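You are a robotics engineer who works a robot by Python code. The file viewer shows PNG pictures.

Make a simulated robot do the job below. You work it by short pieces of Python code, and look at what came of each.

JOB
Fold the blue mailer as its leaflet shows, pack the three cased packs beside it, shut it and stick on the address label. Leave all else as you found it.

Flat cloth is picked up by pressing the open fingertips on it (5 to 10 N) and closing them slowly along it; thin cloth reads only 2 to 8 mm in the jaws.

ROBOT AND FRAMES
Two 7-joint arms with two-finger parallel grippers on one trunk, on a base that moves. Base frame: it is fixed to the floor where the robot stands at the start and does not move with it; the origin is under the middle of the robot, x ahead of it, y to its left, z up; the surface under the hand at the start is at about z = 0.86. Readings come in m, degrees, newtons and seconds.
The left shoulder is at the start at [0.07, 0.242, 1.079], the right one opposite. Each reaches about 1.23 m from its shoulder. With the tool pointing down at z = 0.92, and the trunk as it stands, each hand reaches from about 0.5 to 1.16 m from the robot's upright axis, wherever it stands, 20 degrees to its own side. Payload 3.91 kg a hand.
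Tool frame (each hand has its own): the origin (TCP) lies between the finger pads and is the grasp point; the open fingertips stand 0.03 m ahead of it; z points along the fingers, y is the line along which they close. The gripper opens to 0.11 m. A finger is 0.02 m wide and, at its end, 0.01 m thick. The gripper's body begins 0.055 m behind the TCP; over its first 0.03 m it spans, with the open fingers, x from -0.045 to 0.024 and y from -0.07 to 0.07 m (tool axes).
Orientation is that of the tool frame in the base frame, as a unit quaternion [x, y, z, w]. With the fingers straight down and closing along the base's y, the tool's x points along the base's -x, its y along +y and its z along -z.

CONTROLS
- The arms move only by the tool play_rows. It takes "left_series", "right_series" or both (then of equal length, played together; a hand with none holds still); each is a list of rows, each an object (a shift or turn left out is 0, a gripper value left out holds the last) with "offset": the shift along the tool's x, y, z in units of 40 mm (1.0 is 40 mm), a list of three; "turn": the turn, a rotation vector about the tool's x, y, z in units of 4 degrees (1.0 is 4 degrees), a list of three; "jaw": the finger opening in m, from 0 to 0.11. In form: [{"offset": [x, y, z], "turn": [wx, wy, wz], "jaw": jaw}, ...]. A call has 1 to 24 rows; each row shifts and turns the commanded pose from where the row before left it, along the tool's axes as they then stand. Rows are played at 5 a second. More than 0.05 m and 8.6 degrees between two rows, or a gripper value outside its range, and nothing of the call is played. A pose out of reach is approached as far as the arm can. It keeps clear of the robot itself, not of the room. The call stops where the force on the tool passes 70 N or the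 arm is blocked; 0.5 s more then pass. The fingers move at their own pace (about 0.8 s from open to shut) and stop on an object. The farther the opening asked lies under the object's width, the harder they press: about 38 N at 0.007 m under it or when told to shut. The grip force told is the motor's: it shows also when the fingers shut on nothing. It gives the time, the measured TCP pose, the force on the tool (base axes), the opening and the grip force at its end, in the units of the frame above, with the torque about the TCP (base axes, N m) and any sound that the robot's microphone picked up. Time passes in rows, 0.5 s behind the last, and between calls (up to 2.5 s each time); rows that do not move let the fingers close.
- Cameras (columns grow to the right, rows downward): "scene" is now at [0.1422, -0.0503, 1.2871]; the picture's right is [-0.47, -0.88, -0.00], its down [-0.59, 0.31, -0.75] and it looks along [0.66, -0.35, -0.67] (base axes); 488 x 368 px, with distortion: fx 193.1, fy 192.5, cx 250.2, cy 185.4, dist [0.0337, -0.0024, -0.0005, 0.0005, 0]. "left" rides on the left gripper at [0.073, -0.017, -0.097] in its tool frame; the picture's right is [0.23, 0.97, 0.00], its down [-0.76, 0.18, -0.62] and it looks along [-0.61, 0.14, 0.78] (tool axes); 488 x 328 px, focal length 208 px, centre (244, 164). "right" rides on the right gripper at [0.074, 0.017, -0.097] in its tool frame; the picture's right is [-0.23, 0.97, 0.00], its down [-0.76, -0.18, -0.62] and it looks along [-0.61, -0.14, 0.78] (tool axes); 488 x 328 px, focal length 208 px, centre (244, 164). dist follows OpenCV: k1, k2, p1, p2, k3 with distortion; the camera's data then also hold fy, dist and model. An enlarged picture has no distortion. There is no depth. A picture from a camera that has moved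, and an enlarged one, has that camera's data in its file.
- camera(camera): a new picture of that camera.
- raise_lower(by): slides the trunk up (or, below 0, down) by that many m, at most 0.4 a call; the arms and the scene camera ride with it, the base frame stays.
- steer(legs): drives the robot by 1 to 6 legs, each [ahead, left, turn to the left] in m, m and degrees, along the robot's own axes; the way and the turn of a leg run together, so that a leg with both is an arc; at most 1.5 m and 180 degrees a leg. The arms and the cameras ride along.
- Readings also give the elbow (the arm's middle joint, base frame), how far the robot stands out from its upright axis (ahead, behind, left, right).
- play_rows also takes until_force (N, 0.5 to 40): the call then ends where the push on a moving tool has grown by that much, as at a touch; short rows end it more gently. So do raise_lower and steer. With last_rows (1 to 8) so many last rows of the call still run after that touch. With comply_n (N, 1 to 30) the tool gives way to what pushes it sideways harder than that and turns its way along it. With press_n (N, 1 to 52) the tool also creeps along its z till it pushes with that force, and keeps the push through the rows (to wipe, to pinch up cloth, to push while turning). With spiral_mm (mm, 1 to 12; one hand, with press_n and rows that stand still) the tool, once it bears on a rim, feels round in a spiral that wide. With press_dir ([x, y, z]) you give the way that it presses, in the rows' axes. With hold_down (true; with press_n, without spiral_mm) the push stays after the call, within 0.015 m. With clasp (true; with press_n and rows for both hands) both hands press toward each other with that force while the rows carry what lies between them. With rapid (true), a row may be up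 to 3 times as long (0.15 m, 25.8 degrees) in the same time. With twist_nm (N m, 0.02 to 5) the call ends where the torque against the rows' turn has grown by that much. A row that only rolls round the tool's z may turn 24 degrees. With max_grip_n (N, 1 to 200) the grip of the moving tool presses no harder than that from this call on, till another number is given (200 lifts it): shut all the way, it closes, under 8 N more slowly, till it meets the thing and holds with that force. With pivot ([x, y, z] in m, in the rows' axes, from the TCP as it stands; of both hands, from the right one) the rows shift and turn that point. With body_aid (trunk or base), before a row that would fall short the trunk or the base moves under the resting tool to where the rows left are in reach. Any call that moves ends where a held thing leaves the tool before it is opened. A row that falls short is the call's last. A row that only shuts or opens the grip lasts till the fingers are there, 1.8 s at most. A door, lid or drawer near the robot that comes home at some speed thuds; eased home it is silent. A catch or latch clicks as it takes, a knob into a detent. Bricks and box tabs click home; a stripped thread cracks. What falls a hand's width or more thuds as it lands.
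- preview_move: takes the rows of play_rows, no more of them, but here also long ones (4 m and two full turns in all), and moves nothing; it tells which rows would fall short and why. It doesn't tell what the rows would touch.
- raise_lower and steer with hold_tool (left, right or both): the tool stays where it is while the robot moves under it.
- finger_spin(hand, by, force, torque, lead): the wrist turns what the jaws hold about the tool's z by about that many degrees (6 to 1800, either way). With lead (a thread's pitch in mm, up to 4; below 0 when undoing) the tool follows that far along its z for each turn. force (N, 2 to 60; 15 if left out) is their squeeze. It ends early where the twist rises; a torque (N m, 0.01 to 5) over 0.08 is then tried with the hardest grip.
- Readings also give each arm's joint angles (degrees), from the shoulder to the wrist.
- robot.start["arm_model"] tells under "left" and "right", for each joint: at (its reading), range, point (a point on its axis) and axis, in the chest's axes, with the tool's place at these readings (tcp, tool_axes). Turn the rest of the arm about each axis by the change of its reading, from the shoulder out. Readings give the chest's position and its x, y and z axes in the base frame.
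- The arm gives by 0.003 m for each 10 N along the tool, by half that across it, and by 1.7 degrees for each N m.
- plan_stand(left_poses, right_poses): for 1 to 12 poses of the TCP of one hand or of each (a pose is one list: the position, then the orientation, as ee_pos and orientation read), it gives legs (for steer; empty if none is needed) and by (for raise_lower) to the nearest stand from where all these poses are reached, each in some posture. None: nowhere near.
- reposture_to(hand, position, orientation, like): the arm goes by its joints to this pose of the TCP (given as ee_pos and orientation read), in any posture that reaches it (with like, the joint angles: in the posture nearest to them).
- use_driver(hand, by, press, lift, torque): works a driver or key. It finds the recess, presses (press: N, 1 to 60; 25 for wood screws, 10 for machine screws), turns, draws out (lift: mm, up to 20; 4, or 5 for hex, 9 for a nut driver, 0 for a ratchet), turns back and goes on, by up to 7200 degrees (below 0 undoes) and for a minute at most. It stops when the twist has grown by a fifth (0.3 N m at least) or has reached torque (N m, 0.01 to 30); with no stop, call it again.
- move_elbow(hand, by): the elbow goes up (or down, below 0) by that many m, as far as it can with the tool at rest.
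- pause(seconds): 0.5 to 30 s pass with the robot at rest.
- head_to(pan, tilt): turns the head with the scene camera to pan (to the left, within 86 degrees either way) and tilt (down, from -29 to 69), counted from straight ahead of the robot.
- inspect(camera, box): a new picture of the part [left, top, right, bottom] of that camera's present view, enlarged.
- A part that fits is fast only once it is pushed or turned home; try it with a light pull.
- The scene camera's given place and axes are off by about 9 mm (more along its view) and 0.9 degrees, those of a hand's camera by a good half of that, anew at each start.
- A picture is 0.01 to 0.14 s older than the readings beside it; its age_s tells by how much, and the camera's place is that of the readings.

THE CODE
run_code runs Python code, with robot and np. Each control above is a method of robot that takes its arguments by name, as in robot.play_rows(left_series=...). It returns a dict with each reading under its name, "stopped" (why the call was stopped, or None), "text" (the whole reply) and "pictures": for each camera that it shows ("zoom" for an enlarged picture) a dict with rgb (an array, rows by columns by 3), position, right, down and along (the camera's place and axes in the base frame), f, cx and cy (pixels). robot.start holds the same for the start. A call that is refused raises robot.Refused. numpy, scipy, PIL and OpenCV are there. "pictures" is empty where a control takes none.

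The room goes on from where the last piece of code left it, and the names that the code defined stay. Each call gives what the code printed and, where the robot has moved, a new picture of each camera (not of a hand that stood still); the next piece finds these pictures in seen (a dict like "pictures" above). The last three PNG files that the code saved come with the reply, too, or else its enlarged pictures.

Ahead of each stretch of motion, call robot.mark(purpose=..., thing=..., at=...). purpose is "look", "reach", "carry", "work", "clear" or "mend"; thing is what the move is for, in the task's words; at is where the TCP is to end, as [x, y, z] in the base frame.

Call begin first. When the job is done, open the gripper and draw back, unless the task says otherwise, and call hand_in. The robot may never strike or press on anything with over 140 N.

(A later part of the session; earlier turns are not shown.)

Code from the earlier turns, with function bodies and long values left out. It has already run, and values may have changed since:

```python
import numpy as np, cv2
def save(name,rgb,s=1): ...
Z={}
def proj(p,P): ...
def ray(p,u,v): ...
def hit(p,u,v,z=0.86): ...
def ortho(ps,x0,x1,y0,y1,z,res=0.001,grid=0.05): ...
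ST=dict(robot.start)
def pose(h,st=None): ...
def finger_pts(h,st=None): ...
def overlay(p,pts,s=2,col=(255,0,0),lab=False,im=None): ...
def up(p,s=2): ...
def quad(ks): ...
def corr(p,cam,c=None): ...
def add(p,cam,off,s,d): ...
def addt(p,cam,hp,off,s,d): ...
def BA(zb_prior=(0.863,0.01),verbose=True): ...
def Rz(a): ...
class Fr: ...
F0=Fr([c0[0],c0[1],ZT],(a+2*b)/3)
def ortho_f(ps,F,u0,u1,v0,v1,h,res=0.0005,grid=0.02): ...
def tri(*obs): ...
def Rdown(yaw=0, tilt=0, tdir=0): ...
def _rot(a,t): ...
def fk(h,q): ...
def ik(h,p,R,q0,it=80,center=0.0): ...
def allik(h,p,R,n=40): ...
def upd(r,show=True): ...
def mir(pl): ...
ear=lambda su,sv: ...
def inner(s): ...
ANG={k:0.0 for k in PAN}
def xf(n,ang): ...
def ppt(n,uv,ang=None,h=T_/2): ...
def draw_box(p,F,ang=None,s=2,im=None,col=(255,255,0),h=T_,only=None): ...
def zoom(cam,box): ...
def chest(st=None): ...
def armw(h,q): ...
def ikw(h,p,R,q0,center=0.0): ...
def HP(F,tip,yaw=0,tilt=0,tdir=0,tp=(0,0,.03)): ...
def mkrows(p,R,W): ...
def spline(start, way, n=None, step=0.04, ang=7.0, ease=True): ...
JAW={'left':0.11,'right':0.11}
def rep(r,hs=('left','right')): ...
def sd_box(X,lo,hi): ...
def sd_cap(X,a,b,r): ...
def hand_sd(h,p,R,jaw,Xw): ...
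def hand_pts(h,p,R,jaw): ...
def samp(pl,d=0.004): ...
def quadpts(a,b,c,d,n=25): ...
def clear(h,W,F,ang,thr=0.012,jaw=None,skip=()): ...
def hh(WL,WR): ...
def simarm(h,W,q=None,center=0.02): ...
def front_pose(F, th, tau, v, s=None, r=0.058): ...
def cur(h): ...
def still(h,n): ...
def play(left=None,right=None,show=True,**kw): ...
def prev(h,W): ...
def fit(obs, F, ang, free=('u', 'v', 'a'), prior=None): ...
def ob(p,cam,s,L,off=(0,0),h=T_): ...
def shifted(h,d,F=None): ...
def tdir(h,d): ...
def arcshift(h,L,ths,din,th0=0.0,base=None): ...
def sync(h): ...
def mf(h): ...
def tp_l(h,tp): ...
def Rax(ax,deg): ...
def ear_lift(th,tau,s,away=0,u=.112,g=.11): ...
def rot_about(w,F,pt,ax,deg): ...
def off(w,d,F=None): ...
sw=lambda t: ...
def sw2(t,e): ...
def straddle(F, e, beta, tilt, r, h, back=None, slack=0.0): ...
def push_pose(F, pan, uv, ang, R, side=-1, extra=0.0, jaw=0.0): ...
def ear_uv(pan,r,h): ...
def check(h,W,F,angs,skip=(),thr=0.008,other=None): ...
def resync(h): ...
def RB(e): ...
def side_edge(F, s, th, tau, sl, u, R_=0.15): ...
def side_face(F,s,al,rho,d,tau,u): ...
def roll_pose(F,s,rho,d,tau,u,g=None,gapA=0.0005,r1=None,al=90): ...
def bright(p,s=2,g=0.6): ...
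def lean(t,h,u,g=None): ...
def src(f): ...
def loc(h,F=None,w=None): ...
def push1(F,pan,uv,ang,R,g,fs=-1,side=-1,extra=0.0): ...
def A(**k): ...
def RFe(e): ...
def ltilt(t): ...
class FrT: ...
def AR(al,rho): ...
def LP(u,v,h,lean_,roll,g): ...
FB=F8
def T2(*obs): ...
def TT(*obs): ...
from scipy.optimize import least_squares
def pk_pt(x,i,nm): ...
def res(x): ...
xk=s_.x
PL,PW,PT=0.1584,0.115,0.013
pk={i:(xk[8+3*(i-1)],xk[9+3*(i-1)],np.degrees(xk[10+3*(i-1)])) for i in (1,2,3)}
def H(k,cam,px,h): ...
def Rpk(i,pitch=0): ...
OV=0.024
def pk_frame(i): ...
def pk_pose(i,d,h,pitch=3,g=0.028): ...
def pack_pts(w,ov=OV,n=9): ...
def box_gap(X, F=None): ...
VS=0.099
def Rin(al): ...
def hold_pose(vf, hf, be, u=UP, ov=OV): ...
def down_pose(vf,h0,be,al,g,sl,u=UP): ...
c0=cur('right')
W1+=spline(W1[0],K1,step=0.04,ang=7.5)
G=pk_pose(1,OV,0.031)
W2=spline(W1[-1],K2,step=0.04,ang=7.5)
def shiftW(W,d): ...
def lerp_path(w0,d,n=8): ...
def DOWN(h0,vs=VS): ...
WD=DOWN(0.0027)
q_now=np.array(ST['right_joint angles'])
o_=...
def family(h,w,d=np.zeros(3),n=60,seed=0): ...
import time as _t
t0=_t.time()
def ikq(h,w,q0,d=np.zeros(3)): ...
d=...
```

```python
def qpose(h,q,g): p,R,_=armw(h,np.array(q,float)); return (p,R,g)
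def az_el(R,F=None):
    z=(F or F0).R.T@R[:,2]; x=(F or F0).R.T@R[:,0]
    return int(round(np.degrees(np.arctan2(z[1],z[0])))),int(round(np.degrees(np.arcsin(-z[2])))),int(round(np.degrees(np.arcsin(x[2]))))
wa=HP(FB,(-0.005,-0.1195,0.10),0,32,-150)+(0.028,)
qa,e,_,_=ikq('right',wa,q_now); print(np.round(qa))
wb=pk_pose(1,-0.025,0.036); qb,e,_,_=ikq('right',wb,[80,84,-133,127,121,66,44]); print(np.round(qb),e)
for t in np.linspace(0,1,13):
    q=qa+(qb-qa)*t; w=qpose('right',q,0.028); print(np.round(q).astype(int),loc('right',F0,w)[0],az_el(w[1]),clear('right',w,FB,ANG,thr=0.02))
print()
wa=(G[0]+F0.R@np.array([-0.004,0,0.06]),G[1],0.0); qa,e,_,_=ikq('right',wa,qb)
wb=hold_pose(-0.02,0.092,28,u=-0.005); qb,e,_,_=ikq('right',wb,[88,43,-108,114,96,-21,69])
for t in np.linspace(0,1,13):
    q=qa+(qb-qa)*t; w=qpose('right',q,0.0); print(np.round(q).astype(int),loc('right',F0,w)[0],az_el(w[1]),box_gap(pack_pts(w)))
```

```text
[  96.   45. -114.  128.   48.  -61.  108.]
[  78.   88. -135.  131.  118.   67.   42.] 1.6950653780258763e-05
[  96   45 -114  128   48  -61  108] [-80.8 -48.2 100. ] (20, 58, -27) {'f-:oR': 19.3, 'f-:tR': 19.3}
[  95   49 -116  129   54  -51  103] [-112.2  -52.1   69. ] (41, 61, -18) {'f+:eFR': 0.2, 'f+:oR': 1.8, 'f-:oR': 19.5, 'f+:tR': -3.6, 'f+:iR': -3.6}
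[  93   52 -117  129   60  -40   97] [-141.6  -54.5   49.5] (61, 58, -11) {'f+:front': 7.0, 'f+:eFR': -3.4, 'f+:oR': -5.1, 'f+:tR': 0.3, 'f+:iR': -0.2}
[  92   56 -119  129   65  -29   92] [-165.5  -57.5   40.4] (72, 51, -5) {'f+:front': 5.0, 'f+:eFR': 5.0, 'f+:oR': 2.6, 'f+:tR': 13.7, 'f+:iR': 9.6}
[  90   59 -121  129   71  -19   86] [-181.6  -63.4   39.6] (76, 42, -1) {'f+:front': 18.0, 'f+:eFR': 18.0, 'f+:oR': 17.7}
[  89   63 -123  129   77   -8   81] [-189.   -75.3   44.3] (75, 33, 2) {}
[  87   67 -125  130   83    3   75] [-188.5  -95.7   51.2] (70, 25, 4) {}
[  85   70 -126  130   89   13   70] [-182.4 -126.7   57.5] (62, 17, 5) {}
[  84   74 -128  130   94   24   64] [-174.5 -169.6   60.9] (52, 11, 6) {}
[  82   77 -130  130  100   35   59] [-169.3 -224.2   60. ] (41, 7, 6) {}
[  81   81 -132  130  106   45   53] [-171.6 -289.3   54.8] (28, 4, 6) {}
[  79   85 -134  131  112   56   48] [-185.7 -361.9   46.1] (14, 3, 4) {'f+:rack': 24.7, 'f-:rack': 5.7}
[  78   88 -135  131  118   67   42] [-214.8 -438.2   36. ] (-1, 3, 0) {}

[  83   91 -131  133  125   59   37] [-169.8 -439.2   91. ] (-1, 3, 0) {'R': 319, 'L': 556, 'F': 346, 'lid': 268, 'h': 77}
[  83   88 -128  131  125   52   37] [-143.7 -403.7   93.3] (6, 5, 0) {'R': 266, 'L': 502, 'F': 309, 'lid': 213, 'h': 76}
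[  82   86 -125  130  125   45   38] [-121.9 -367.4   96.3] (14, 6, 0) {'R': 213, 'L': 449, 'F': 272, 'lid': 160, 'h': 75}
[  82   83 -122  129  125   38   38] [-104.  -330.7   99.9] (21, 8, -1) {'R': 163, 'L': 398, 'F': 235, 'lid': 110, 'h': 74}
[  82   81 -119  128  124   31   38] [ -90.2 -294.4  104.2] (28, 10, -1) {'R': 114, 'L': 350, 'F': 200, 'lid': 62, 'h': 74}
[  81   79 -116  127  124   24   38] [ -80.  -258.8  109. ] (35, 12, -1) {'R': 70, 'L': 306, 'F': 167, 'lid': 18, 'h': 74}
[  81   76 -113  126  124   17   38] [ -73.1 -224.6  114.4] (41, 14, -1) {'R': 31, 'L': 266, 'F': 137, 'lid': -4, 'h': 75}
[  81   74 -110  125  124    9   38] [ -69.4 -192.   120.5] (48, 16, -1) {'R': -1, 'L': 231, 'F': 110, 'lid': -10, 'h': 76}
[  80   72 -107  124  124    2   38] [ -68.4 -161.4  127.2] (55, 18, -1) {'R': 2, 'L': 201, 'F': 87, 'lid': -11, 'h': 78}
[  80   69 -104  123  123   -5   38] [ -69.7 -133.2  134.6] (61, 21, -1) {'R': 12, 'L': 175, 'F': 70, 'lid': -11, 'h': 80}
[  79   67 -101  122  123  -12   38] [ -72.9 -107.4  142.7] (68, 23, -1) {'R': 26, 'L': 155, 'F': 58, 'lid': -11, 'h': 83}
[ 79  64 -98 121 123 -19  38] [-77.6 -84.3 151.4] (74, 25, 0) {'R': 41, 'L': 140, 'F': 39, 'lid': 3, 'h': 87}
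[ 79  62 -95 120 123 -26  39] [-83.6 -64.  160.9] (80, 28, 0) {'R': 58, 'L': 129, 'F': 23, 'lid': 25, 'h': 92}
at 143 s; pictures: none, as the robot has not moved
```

```python
def jpath(h,qa,qb,tips,g,ts=None,F=None):
    F=F or F0; out=[];Q=[]
    ts=ts if ts is not None else np.linspace(0,1,len(tips)+2)[1:-1]
    for t,tip in zip(ts,tips):
        q=np.array(qa)+(np.array(qb)-np.array(qa))*t; X=F.w(tip)
        def f(x):
            qq=q.copy(); qq[:4]+=x; p,R,_=armw(h,qq); return np.r_[(p+R[:,2]*0.03-X)*1000,x*0.02]
        x=least_squares(f,np.zeros(4)).x; q[:4]+=x; out.append(qpose(h,q,g)); Q.append(q)
    return out,Q
wa=HP(FB,(0.0,-0.121,0.095),0,30,-155)+(0.028,)
qa,e,_,_=ikq('right',wa,q_now)
wb=pk_pose(1,-0.018,0.031); qb,e,_,_=ikq('right',wb,[80,84,-133,127,121,66,44])
mid,Q=jpath('right',qa,qb,[(-0.105,-0.075,0.108),(-0.135,-0.125,0.108),(-0.160,-0.19,0.10),(-0.182,-0.265,0.085),(-0.203,-0.35,0.062)],0.028)
for w,q in zip(mid,Q): print(np.round(q).astype(int),az_el(w[1]))
W1=[(c0[0]+np.array([0,0,0.003]),c0[1],0.026)]; W1+=spline(W1[0],[HP(FB,(0.006,-0.1195,0.062),0,28,-172)+(0.028,),wa]+mid+[wb],step=0.04,ang=8.0)
print(len(W1))
for w in W1: print(loc('right',F0,w)[0],az_el(w[1]),clear('right',w,FB,ANG,thr=0.012),hh(cur('left'),w))
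for cen in (0,0.005,0.02):
    o_=simarm('right',W1,center=cen); Qs=np.array(o_[0] if isinstance(o_,tuple) else o_); print(np.round(Qs[[5,10,13,16,-1]]).astype(int))
prev('right',W1)
```

```text
[  98   55 -115  129   61  -42   96] (52, 56, -16)
[  95   67 -119  130   73  -20   86] (64, 40, -6)
[  91   79 -123  131   84    2   75] (58, 23, 1)
[  85   86 -128  132   95   24   64] (42, 11, 6)
[  81   89 -132  133  107   45   53] (21, 5, 7)
21
[-60.  -51.1  16.5] (-10, 62, -28) {'f+:floor': 9.2, 'f+:eFR': 10.7, 'body:eFR': 5.5, 'f+:eBR': 10.7, 'f-:oR': 10.0, 'body:oR': 4.1, 'f+:tR': 6.7, 'f-:tR': 10.0, 'body:tR': 4.1, 'f+:iR': 6.7, 'body:iR': 4.1} 88
[-64.9 -50.1  38.7] (-6, 62, -28) {'f+:eFR': 10.4, 'f+:eBR': 10.6, 'f-:oR': 10.3, 'f+:tR': 6.0, 'f-:tR': 11.5, 'f+:iR': 6.0} 91
[-72.  -49.6  74.3] (4, 62, -28) {'f-:oR': 11.3, 'f+:tR': 6.9, 'f-:tR': 11.6, 'f+:iR': 6.9} 103
[-78.1 -51.2  96.8] (19, 60, -26) {} 122
[-88.5 -58.5 103.5] (34, 60, -22) {} 135
[-100.3  -70.   107.3] (47, 57, -17) {} 150
[-111.5  -83.9  108.6] (56, 52, -14) {} 167
[-122.6 -102.2  108.6] (60, 47, -10) {} 188
[-133.6 -122.4  108.1] (64, 40, -7) {} 212
[-142.8 -143.8  106.6] (62, 34, -4) {} 236
[-151.6 -166.8  103.5] (60, 28, -2) {} 262
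[-160.3 -190.9   99.9] (57, 22, 1) {} 290
[-168.1 -216.8   95.1] (52, 18, 3) {} 318
[-176.  -243.8   89.6] (46, 14, 4) {} 348
[-183.8 -272.    83.2] (40, 10, 6) {} 378
[-192.4 -302.1   75.5] (32, 8, 6) {} 410
[-200.2 -332.8   67. ] (25, 6, 7) {} 442
[-204.5 -363.3   57.6] (17, 5, 6) {'f-:rack': 24.0} 472
[-207.1 -393.9   47.2] (10, 5, 3) {'f-:rack': 27.1} 482
[-208.1 -424.6   36.1] (2, 4, 1) {} 491
[-207.8 -438.4   31. ] (-1, 3, 0) {'f+:rack': 28.7} 494
right err max 0.0002 qmin [  35.   35. -119.  120.   49.  -72.   42.] qmax [ 96.  90. -83. 133. 118.  65. 108.]
[[  95   54 -113  129   59  -46   98]
 [  86   76 -114  131   71   -8   87]
 [  45   85  -83  132   96   13   62]
 [  39   89  -88  133  105   40   54]
 [  35   88  -92  130  118   65   42]]
right err max 0.0000 qmin [  39.   36. -116.  120.   48.  -74.   42.] qmax [ 91.  90. -94. 133. 118.  65. 107.]
[[  84   56 -100  129   59  -53   93]
 [  67   77  -94  131   77  -12   79]
 [  58   85  -96  132   96   14   62]
 [  48   89  -97  133  105   40   54]
 [  39   88  -96  130  118   65   42]]
right err max 0.0000 qmin [  15.   38. -110.  120.   46.  -79.   41.] qmax [ 86.  89. -71. 133. 118.  65. 104.]
[[ 71  56 -84 129  59 -60  88]
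 [ 48  77 -73 131  79 -17  75]
 [ 33  85 -71 132  96  12  61]
 [ 23  89 -72 133 105  40  54]
 [ 15  88 -71 130 118  65  41]]
right preview: every row is in reach
at 143 s; pictures: scene
```

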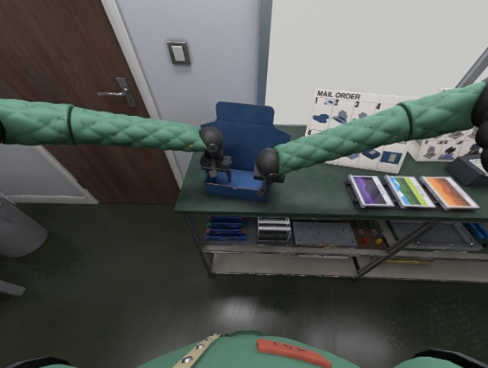

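```python
wb=pk_pose(1,-0.018,0.033)
W1=[(c0[0]+np.array([0,0,0.003]),c0[1],0.026)]; W1+=spline(W1[0],[HP(FB,(0.006,-0.1195,0.062),0,28,-172)+(0.028,),wa]+mid+[wb],step=0.04,ang=8.0)
resync('left'); cl=cur('left'); print(loc('left',w=cl)[0])
WL=[cl]*5+[HP(FB,(0.001,v,h),0,6,180)+(g,) for v,h,g in ((0.089,0.007,0.07),(0.101,0.009,0.068),(0.112,0.008,0.045),(0.1165,0.006,0.024),(0.1162,0.003,0.0137),(0.1157,0.0,0.0137))]
robot.mark(purpose='reach',thing='Night Skies pack',at=[float(x) for x in W1[-1][0]])
r=play(left=WL,right=W1)
print(loc('right',F0),loc('left')[0])
Pm=robot.camera(camera='right')['pictures']['right']
Z['h1']=zoom('right',[150,50,350,200])
z=zoom('scene',[190,140,320,230]); Z['r9']=z
save('a.png',bright(Z['h1']))
save('b.png',draw_box(corr(z,'scene'),FB,ANG,s=2))
```

```text
[ 1.7 86.9 -0.8]
t 150.4 stopped: None
  >> left joints allow a turn about the tool's z of: [50.0, -300.0]
  >> right joints allow a turn about the tool's z of: [130.0, -360.0]
   left tip [  0.6 115.2   4.3] z [ 0.106 -0.01  -0.994] F [-1.4 -0.5  9.2] M [-0.16  0.11 -0.04] gap 0.0137 grip 0.4 q [  88.   42. -109.  110. -104.   67. -118.] elb [-0.3   0.5   0.39]
   right tip [ -64.1 -524.6   37.4] z [ 0.987  0.147 -0.057] F [ 0.  -0.1 -0.1] M [-0.03 -0.01 -0.02] gap 0.0275 grip 0.0 q [-35.  26.  18. 131.   3. -14. 118.] elb [-0.77 -0.66  0.  ]
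   meas-cmd left [-0.5 -0.2  4.3] deg 0.90
   meas-cmd right [-0.1  1.1  4.5] deg 0.64
(array([-207.7, -437.4,   37.4]), array([[ 0.022,  0.057,  0.998],
       [ 1.   ,  0.008, -0.023],
       [-0.01 ,  0.998, -0.057]])) [  0.6 115.2   4.3]
at 150 s; pictures: scene, right, left, a.png, b.png
```

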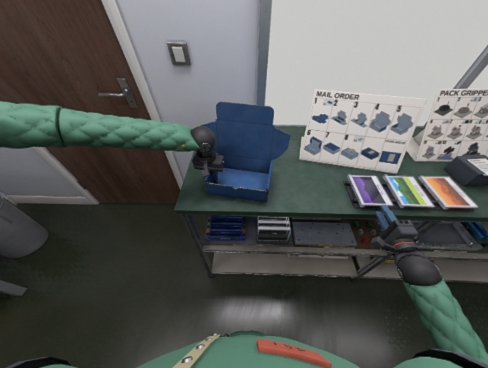

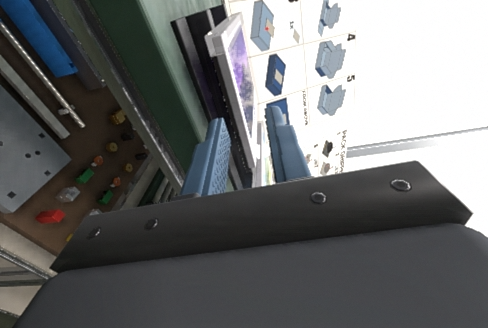

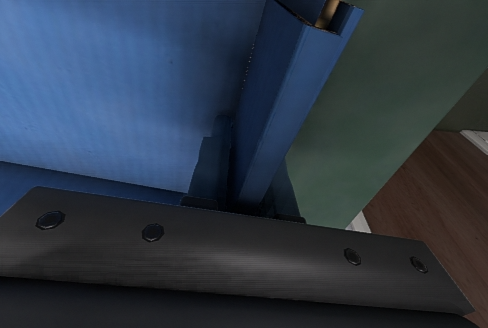

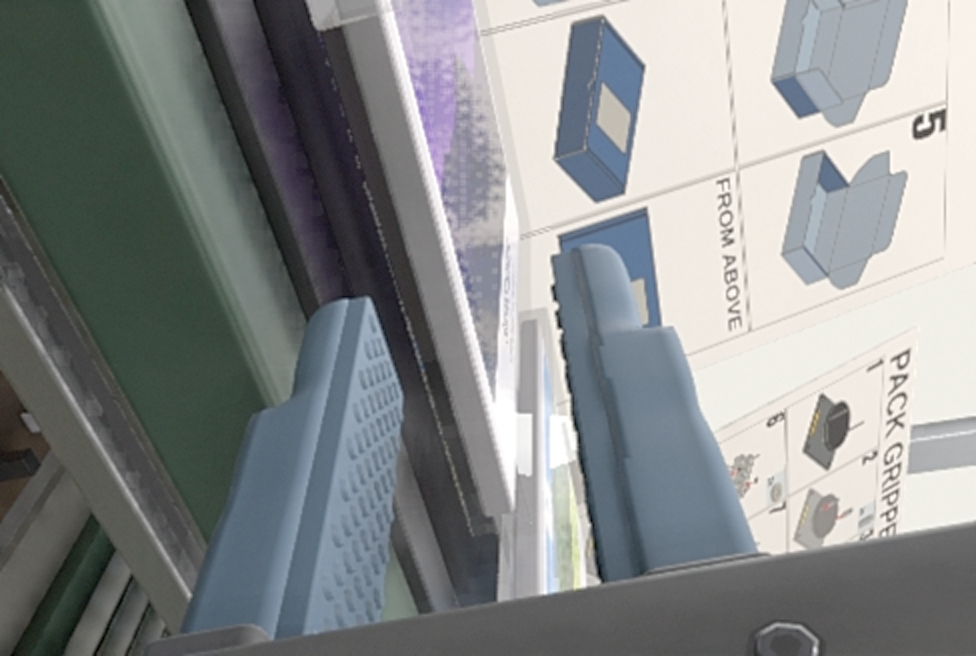

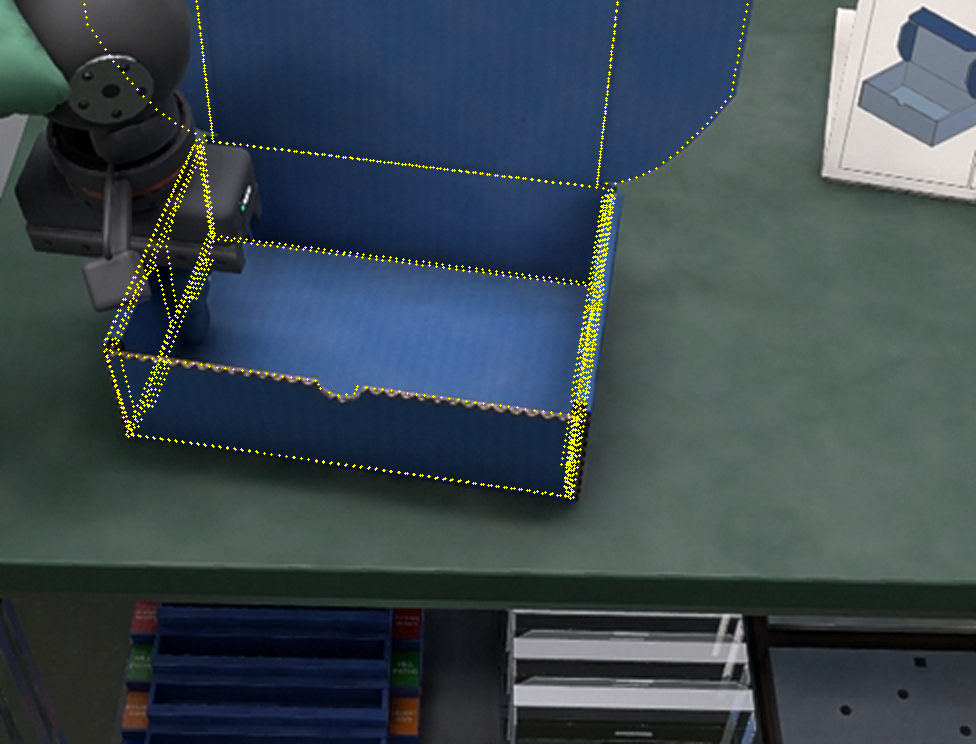

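```python
sync('right')
def draw_pack(p,i,im,s=2,h0=None,h1=None,col=(255,255,0)):
    h0=xk[2] if h0 is None else h0; h1=xk[3] if h1 is None else h1
    c,Rw=pk_frame(i)
    def seg(a,b,col):
        for t in np.linspace(0,1,60):
            X=c+Rw@(np.array(a)*(1-t)+np.array(b)*t)
            if (X-p['position'])@np.array(p['along'])<0.02: continue
            x,y=np.array(proj(p,X)).ravel()[:2]*s; 
            if 0<=x<im.shape[1] and 0<=y<im.shape[0]: cv2.circle(im,(int(x),int(y)),1,col,-1)
    for h in (h0,h1):
        Cn=[(-PL/2,PW/2,h),(-PL/2,-PW/2,h),(PL/2,-PW/2,h),(PL/2,PW/2,h)]
        for k in range(4): seg(Cn[k],Cn[(k+1)%4],col)
    seg((-PL/2+0.0293,0.07,0.019),(-PL/2+0.0293,-0.07,0.019),(255,0,0)); seg((-PL/2+0.0293,0.07,0.003),(-PL/2+0.0293,-0.07,0.003),(255,0,0))
    seg((-PL/2+0.009,0.07,0.003),(-PL/2+0.009,-0.07,0.003),(0,255,255)); seg((-PL/2+0.009,0.07,0.0),(-PL/2+0.009,-0.07,0.0),(0,255,255))
    return im
Z['h2']=zoom('right',[160,0,280,110])
save('a.png',draw_pack(corr(Z['h1'],'right'),1,np.ascontiguousarray(bright(Z['h1']))))
save('b.png',draw_pack(corr(Z['h2'],'right'),1,np.ascontiguousarray(bright(Z['h2']))))
save('c.png',bright(Z['h2']))
```

```text
at 150 s; pictures: a.png, b.png, c.png
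```

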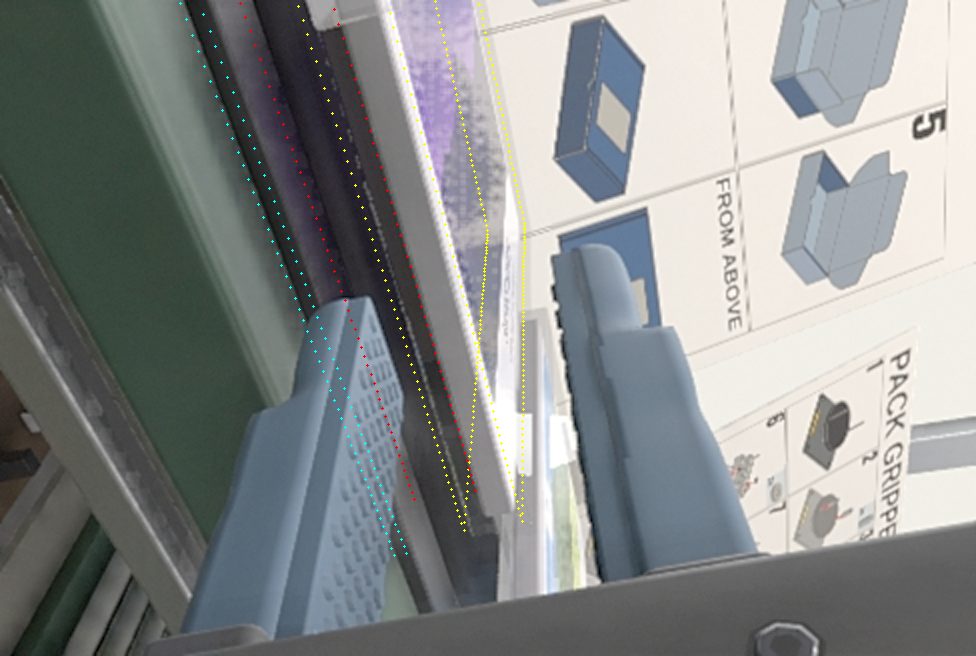

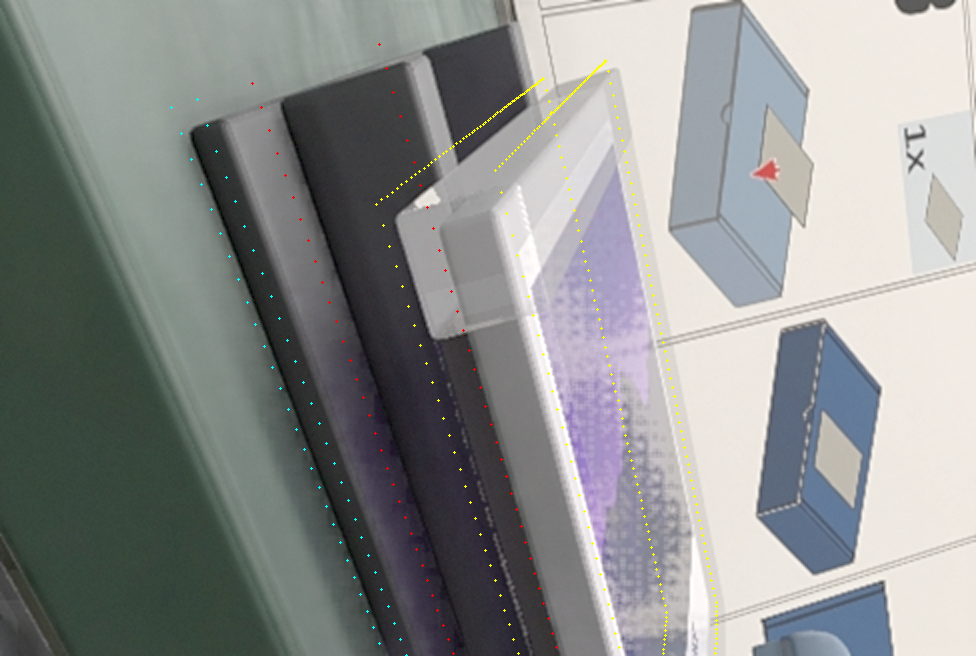

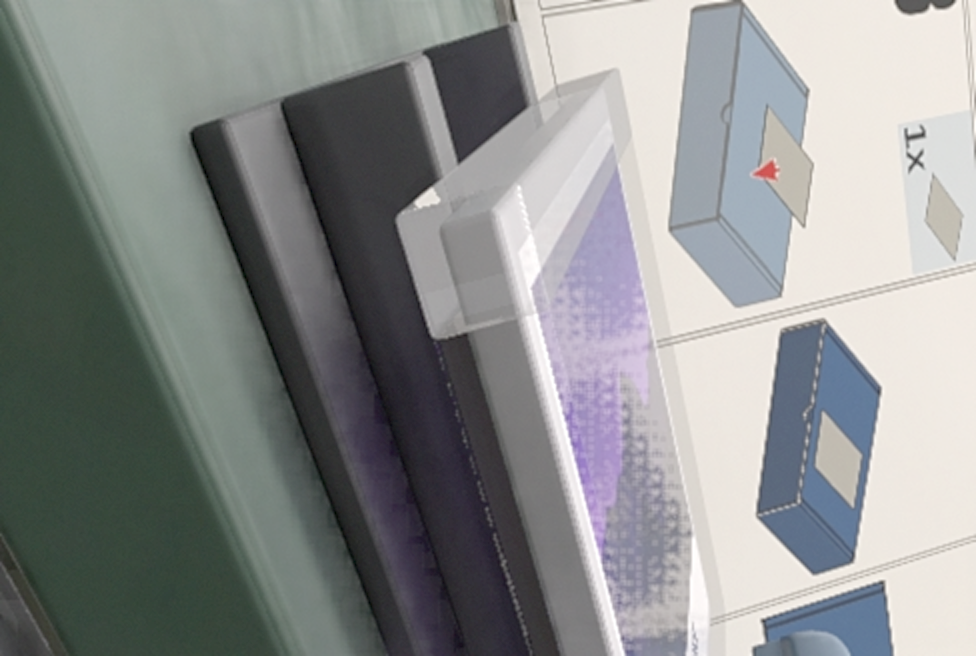

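```python
def on_u(p,px,i,du):
    c,Rw=pk_frame(i); r=ray(p,px[0]/2,px[1]/2); r=np.array(r[1] if isinstance(r,tuple) else r); o=Rw.T@(np.array(p['position'])-c); d=Rw.T@r
    t=(-PL/2+du-o[0])/d[0]; return np.round((o+d*t)*1000,1)
p2=corr(Z['h2'],'right'); p1=corr(Z['h1'],'right')
print('case bottom',on_u(p2,(397,217),1,0),on_u(p2,(500,545),1,0),on_u(p1,(473,535),1,0),'top',on_u(p2,(519,186),1,0))
print('plate top',on_u(p2,(228,121),1,0.009),on_u(p2,(410,640),1,0.009),'bottom',on_u(p2,(192,132),1,0.009),on_u(p2,(380,650),1,0.009))
print('rail',on_u(p2,(283,103),1,0.0293),on_u(p2,(407,62),1,0.0293))
X,_=TT(('k1','scene',(329,587)),('p1','scene',(311,692)),('h2','right',(397,217))); c,Rw=pk_frame(1); print('bNL',np.round(Rw.T@(X-c)*1000,1),_)
X,_=TT(('k1','scene',(178,176)),('p1','scene',(120,146)),('h2','right',(619,68))); print('tFL',np.round(Rw.T@(X-c)*1000,1),_)
X,_=TT(('k1','scene',(250,594)),('p1','scene',(240,720)),('h2','right',(228,121))); print('plate',np.round(Rw.T@(X-c)*1000,1),_)
```

```text
case bottom [-79.2  55.9  22.2] [-79.2  20.7  22.4] [-79.2 -59.2  22.1] top [-79.2  55.7  35.4]
plate top [-70.2  67.5   5.4] [-70.2   7.9   4.3] bottom [-70.2  67.5   1.2] [-70.2   7.4  -0.3]
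rail [-49.9  67.4   5.7] [-49.9  67.7  21.6]
bNL [-79.9  57.1  21.6] [array([ 4. , -1.9]), array([1.3, 0.1]), array([-11.1, -10.7])]
tFL [78.1 57.2 34.9] [array([ 4.1, -1.2]), array([ 1.4, -1.1]), array([-6.1, -7.5])]
plate [-70.4  69.    3.9] [array([ 7.3, -2. ]), array([-1.6, -2.4]), array([-19.6, -13. ])]
at 150 s; pictures: none, as the robot has not moved
```

```python
PT=0.0132
pk[1]=(pk[1][0],pk[1][1]-0.001,pk[1][2])
q_now=np.array(ST['right_joint angles'])
G=pk_pose(1,OV,0.0318,pitch=2)
wa=(G[0]+F0.R@np.array([-0.004,0,0.05]),G[1],0.0); qa,e,_,_=ikq('right',wa,q_now); print(np.round(qa))
wb=hold_pose(-0.02,0.092,28,u=-0.005)
for q0 in ([41,45,-63,112,77,-46,58],[15,30,-25,112,65,-75,45]):
    qb,e,el,_=ikq('right',wb,q0); print(np.round(qb),np.round(el,2))
    for t in np.linspace(0,1,7):
        q=qa+(qb-qa)*t; w=qpose('right',q,0.0); print('  ',np.round(q).astype(int),loc('right',F0,w)[0],az_el(w[1]),box_gap(pack_pts(w)))
def carry_keys(G,h0,i=1):
    tip=F0.l(G[0]+G[1][:,2]*0.03)
    K=[(G[0]+F0.R@np.array([-0.003,0,0.03]),G[1],0.0)]
    if i>1: K.append(HP(F0,(-0.178,tip[1]+0.07,0.095),-84,85,186)+(0.0,))
    K+=[HP(F0,(-0.175,-0.39,0.11),-70,82,200)+(0.0,),HP(F0,(-0.155,-0.26,0.155),-37,71,233)+(0.0,),hold_pose(-0.02,0.092+0.4*h0,28,u=-0.008),hold_pose(0.050,0.034+h0,36,u=0.001),hold_pose(VS-0.011,h0+0.001,40)]
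    return K
G0=(G[0],G[1],0.0)
W2=spline(G0,carry_keys(G0,0.0027),step=0.04,ang=7.5); print(len(W2))
LS=cur('left'); LS=(pose('left')[0],pose('left')[1],0.0137)
for w in W2: print(loc('right',F0,w)[0],az_el(w[1]),clear('right',w,FB,ANG,thr=0.012),box_gap(pack_pts(w)),hh(LS,w),round(1000*min(v.min() for v in hand_sd('left',LS[0],LS[1],LS[2],pack_pts(w)).values())))
for cen in (0,0.02,0.05):
    o_=simarm('right',[G0]+W2,center=cen); Qs=np.array(o_[0] if isinstance(o_,tuple) else o_); print(np.round(Qs[[0,4,8,12,16,-1]]).astype(int))
prev('right',[G]+W2+[WD[1],WD[3],WD[5]])
```

```text
[-29.  29.  18. 131.   5. -19. 119.]
[ 43.  56. -51. 119. 102. -45.  51.] [-0.44 -0.63  0.2 ]
   [-29  29  18 131   5 -19 119] [-169.8 -440.2   81.8] (-1, 2, 0) {'R': 320, 'L': 557, 'F': 347, 'lid': 269, 'h': 71}
   [-17  34   6 129  21 -23 108] [ -97.9 -336.4   96.1] (12, 4, 3) {'R': 185, 'L': 418, 'F': 248, 'lid': 131, 'h': 77}
   [ -5  38  -5 127  37 -27  97] [ -55.9 -234.5  116.1] (27, 7, 3) {'R': 68, 'L': 290, 'F': 167, 'lid': 13, 'h': 90}
   [  7  43 -17 125  53 -32  85] [ -42.2 -148.9  133.3] (41, 11, 2) {'R': 32, 'L': 189, 'F': 113, 'lid': -11, 'h': 100}
   [ 19  47 -28 123  70 -36  74] [-48.6 -90.  144.1] (55, 17, -1) {'R': 42, 'L': 130, 'F': 86, 'lid': -11, 'h': 98}
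   [ 31  51 -40 121  86 -41  63] [-65.1 -62.4 151.1] (68, 23, -1) {'R': 52, 'L': 112, 'F': 60, 'lid': -11, 'h': 91}
   [ 43  56 -51 119 102 -45  51] [-83.5 -64.  160.9] (80, 28, 0) {'R': 58, 'L': 129, 'F': 23, 'lid': 25, 'h': 92}
[ 21.  29. -14. 119.  83. -78.  53.] [-0.48 -0.46 -0.01]
   [-29  29  18 131   5 -19 119] [-169.8 -440.2   81.8] (-1, 2, 0) {'R': 320, 'L': 557, 'F': 347, 'lid': 269, 'h': 71}
   [-21  29  12 129  18 -29 108] [-120.  -397.6   64.9] (3, 9, 3) {'R': 265, 'L': 500, 'F': 305, 'lid': 212, 'h': 34}
   [-13  29   7 127  31 -39  97] [ -78.7 -335.4   58.3] (13, 16, 5) {'R': 186, 'L': 417, 'F': 250, 'lid': 132, 'h': 10}
   [ -4  29   2 125  44 -49  86] [ -52.  -261.1   65.7] (26, 21, 6) {'R': 92, 'L': 319, 'F': 188, 'lid': 40, 'h': 5}
   [  4  29  -4 123  57 -59  75] [ -44.2 -184.6   87.2] (43, 25, 5) {'R': -2, 'L': 225, 'F': 124, 'lid': -11, 'h': 20}
   [ 12  29  -9 121  70 -68  64] [ -55.8 -116.   120.2] (61, 27, 3) {'R': -1, 'L': 158, 'F': 71, 'lid': -10, 'h': 51}
   [ 21  29 -14 119  83 -78  53] [-83.5 -64.  160.9] (80, 28, 0) {'R': 58, 'L': 129, 'F': 23, 'lid': 25, 'h': 92}
19
Traceback (most recent call last):
  File "code103", line 20, in <module>
    for w in W2: print(loc('right',F0,w)[0],az_el(w[1]),clear('right',w,FB,ANG,thr=0.012),box_gap(pack_pts(w)),hh(LS,w),round(1000*min(v.min() for v in hand_sd('left',LS[0],LS[1],LS[2],pack_pts(w)).values())))
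                                                                                                               ~~^^^^^^
  File "code16", line 27, in hh
    X=hand_pts('left',*WL[:3]); return round(float(min(d.min() for d in hand_sd('right',*WR[:3],X).values())*1e3))
                                                                        ~~~~~~~^^^^^^^^^^^^^^^^^^^
  File "code15", line 74, in hand_sd
    X=(Xw-p)@R; g=jaw/2; sy=-1 if h=='left' else 1; D={}
                  ~~~^~
TypeError: unsupported operand type(s) for /: 'NoneType' and 'int'
at 150 s; pictures: none, as the robot has not moved
```

```python
_hh=hh
def hh(WL,WR):
    f=lambda w,h:(w[0],w[1],(w[2] if len(w)>2 and w[2] is not None else JAW[h]))
    return _hh(f(WL,'left'),f(WR,'right'))
def rep_carry(W):
    for w in W: print(loc('right',F0,w)[0],az_el(w[1]),clear('right',w,FB,ANG,thr=0.012),box_gap(pack_pts(w)),hh(LS,w),round(1000*min(v.min() for v in hand_sd('left',LS[0],LS[1],LS[2],pack_pts(w)).values())))
rep_carry(W2)
for cen in (0,0.02,0.05):
    o_=simarm('right',[G0]+W2,center=cen); Qs=np.array(o_[0] if isinstance(o_,tuple) else o_); print(np.round(Qs[[0,4,8,12,16,-1]]).astype(int))
prev('right',[G]+W2+[WD[1],WD[3],WD[5]])
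```

```text
[-168.3 -440.5   54.4] (-1, 2, 0) {'f-:rack': -4.5} {'R': 320, 'L': 557, 'F': 347, 'lid': 269, 'h': 43} 509 510
[-169.5 -433.2   77.8] (4, 3, 0) {'f-:rack': 18.9} {'R': 302, 'L': 539, 'F': 337, 'lid': 251, 'h': 63} 517 489
[-171.7 -416.5   93.6] (11, 5, 0) {} {'R': 273, 'L': 509, 'F': 312, 'lid': 222, 'h': 74} 519 458
[-174.2 -396.3  106.2] (18, 7, 0) {} {'R': 242, 'L': 479, 'F': 279, 'lid': 192, 'h': 82} 522 425
[-175.6 -375.9  118.2] (25, 10, 0) {} {'R': 213, 'L': 449, 'F': 244, 'lid': 166, 'h': 89} 506 395
[-173.4 -351.8  130. ] (31, 12, -1) {} {'R': 183, 'L': 418, 'F': 209, 'lid': 142, 'h': 95} 482 362
[-168.7 -324.7  140.8] (38, 14, -1) {} {'R': 151, 'L': 385, 'F': 173, 'lid': 122, 'h': 101} 455 329
[-162.6 -295.7  149.3] (45, 16, -1) {} {'R': 120, 'L': 352, 'F': 138, 'lid': 104, 'h': 105} 426 296
[-156.1 -265.6  154.5] (52, 19, 0) {} {'R': 90, 'L': 321, 'F': 104, 'lid': 79, 'h': 105} 396 263
[-147.8 -234.4  157.1] (57, 20, 0) {} {'R': 60, 'L': 289, 'F': 73, 'lid': 46, 'h': 104} 364 232
[-135.6 -199.6  159.3] (62, 22, 0) {} {'R': 32, 'L': 255, 'F': 46, 'lid': 16, 'h': 102} 328 198
[-121.3 -162.5  160.9] (67, 24, -1) {} {'R': 24, 'L': 219, 'F': 35, 'lid': 18, 'h': 101} 290 162
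[-106.8 -124.8  162. ] (72, 25, 0) {} {'R': 31, 'L': 184, 'F': 31, 'lid': 20, 'h': 98} 251 127
[-93.7 -87.9 162.3] (77, 27, 0) {} {'R': 47, 'L': 151, 'F': 26, 'lid': 24, 'h': 95} 213 94
[-83.1 -53.4 160.4] (80, 29, 0) {} {'R': 61, 'L': 119, 'F': 20, 'lid': 26, 'h': 89} 177 62
[-73.2 -20.7 144.3] (80, 32, 0) {} {'R': 63, 'L': 87, 'F': 18, 'lid': 22, 'h': 67} 139 35
[-64.7  11.5 122.8] (80, 36, 0) {} {'R': 64, 'L': 58, 'F': 21, 'lid': 19, 'h': 39} 103 33
[-57.3  43.4 104. ] (80, 39, 0) {} {'R': 76, 'L': 29, 'F': 23, 'lid': 17, 'h': 15} 69 11
[-54.5  57.7  95.1] (80, 40, 0) {} {'R': 86, 'L': 16, 'F': 23, 'lid': 17, 'h': 4} 54 2
right err max 0.0283 qmin [-66.  27.  16. 115.   3. -16. 118.] qmax [-29. 147.  39. 133.  40.  18. 162.]
[[-29  27  16 126   3 -14 118]
 [-38  52  17 132  18 -11 124]
 [-48  85  21 132  29   2 129]
 [-59 114  31 127  36  11 131]
 [-63 140  35 118  38  14 137]
 [-66 147  39 115  18   6 162]]
right err max 0.0283 qmin [-66.  25.  14. 115.   9. -17.  88.] qmax [-28. 147.  39. 133.  66.  25. 162.]
[[-29  26  16 126   9 -14 112]
 [-35  46  18 132  40 -14  98]
 [-54  86  26 132  50   3 108]
 [-51 124  17 127  66  20 105]
 [-58 145  28 118  57  19 122]
 [-66 147  39 115  18   6 162]]
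right err max 0.0000 qmin [-32.  22. -51. 113.  15. -63.  55.] qmax [ 42.  50.  20. 133.  90. -14. 105.]
[[-28  24  17 126  15 -14 105]
 [-31  39  20 132  55 -21  79]
 [-19  47  15 132  85 -41  58]
 [  9  49 -11 127  89 -55  56]
 [ 33  41 -36 118  86 -62  59]
 [ 42  37 -51 113  77 -61  66]]
right preview: every row is in reach
at 150 s; pictures: scene
```

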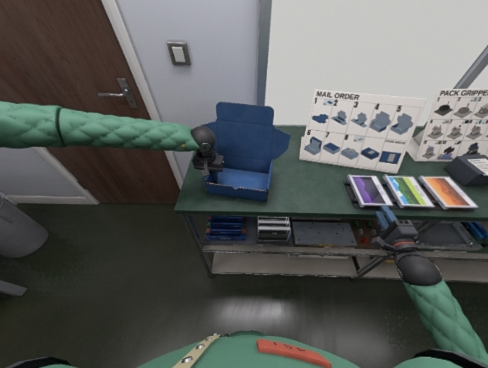

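```python
WA=[pk_pose(1,-0.008,0.0325,2),pk_pose(1,0.008,0.0318,2),pk_pose(1,0.020,0.0318,2),G,(G[0],G[1],0.0)]
robot.mark(purpose='reach',thing='Night Skies pack',at=[float(x) for x in G[0]])
r=play(right=WA)
print(loc('right',F0)[0])
gap=ST['right_gripper'] if 'right_gripper' in ST else None
print([k for k in ST if k.startswith('right')])
Z['h3']=zoom('right',[150,20,350,170]); save('a.png',bright(Z['h3']))
```

```text
t 152.2 stopped: None
  >> right joints allow a turn about the tool's z of: [130.0, -360.0]
   right tip [ -22.7 -521.    31.3] z [ 0.989  0.145 -0.039] F [-0.2 -0.8 -0.3] M [ 0.06 -0.03  0.02] gap 0.0127 grip 37.6 q [-30.  26.  16. 127.   3. -14. 117.] elb [-0.73 -0.66 -0.02]
   meas-cmd right [-0.4 -0.6 -0.3] deg 0.44
[-166.3 -440.9   31.3]
['right_ee_pos', 'right_orientation', 'right_contact_force', 'right_moment', 'right_finger_gap', 'right_grasp_force', 'right_joint angles', 'right_elbow', "right joints allow a turn about the tool's z of", 'right_mean force', 'right_still pressing with']
at 152 s; pictures: scene, right, a.png
```

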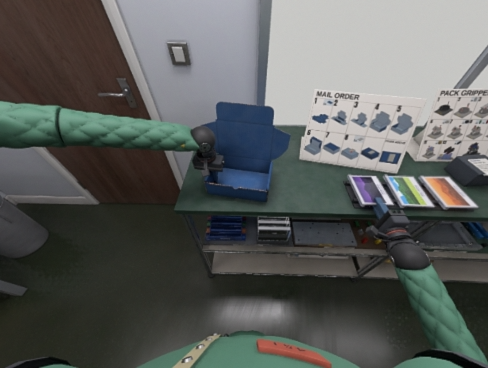

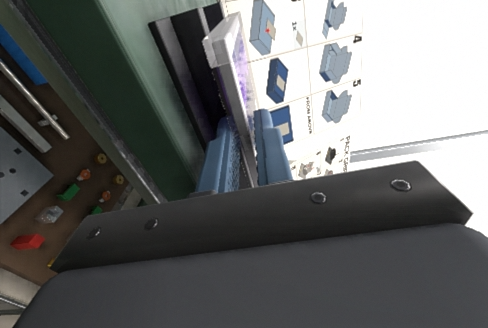

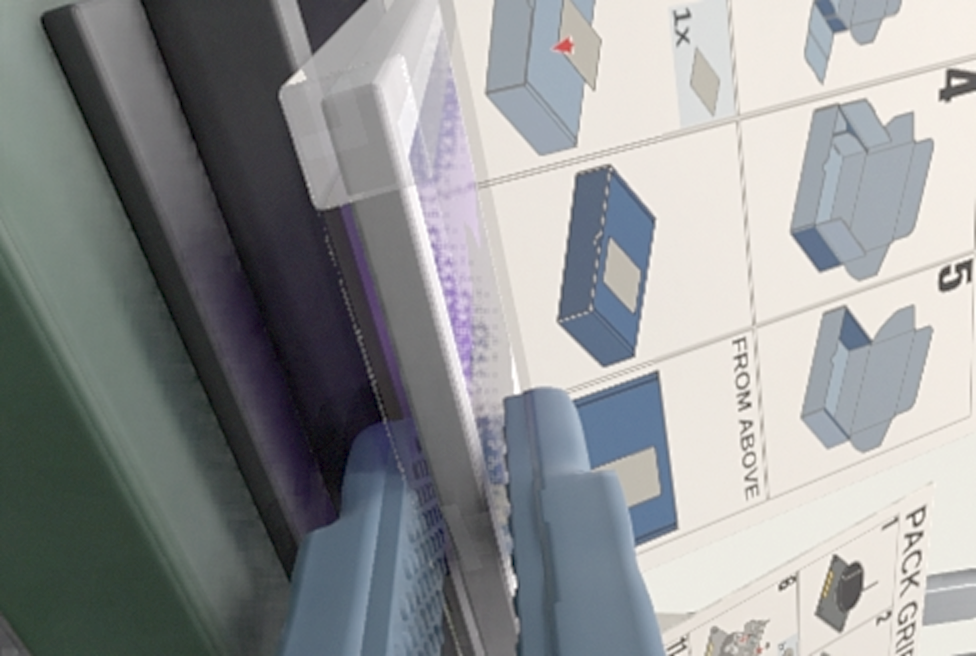

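```python
K=carry_keys(cur('right'),0.0027); K[-1]=hold_pose(0.073,0.0175,39)
K[-2]=hold_pose(0.040,0.046,35,u=0.001)
W2=spline(cur('right'),K,step=0.04,ang=7.5); print(len(W2))
robot.mark(purpose='carry',thing='Night Skies pack',at=[float(x) for x in hold_pose(VS-0.011,0.004,40)[0]])
r=play(right=W2)
print(loc('right')[0],loc('left')[0])
def draw_held(p,w,im,s=2,ov=OV):
    pp,R=w[:2]; z0=0.03-ov
    for y in (-PT/2,PT/2):
        Cn=[(PW/2,y,z0),(-PW/2,y,z0),(-PW/2,y,z0+PL),(PW/2,y,z0+PL)]
        for k in range(4):
            for t in np.linspace(0,1,50):
                X=pp+R@(np.array(Cn[k])*(1-t)+np.array(Cn[(k+1)%4])*t)
                if (X-p['position'])@np.array(p['along'])<0.02: continue
                x,yy=np.array(proj(p,X)).ravel()[:2]*s
                if 0<=x<im.shape[1] and 0<=yy<im.shape[0]: cv2.circle(im,(int(x),int(yy)),1,(255,0,0),-1)
    return im
z=zoom('scene',[190,140,320,230]); Z['s1']=z
Pm=robot.camera(camera='right')['pictures']['right']; Pl=robot.camera(camera='left')['pictures']['left']
save('a.png',draw_held(corr(z,'scene'),pose('right'),np.ascontiguousarray(draw_box(corr(z,'scene'),FB,ANG,s=2))))
save('b.png',draw_held(corr(Pm,'right'),pose('right'),np.ascontiguousarray(bright(Pm))))
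save('c.png',draw_held(corr(Pl,'left'),pose('right'),np.ascontiguousarray(bright(Pl))))
```

```text
18
t 157.9 stopped: None
  >> right joints allow a turn about the tool's z of: [130.0, -240.0]
   right tip [  2.2 -28.7 100.6] z [ 0.002  0.768 -0.64 ] F [-0.4 -0.9 -1.6] M [-0.1  -0.01  0.  ] gap 0.0128 grip 38.1 q [ 35.  34. -40. 116.  73. -69.  65.] elb [-0.24 -0.6   0.05]
   meas-cmd right [-0.8 -1.2 -6.3] deg 0.80
[  2.2 -28.7 100.6] [  0.7 115.2   4.3]
at 158 s; pictures: scene, right, a.png, b.png, c.png
```

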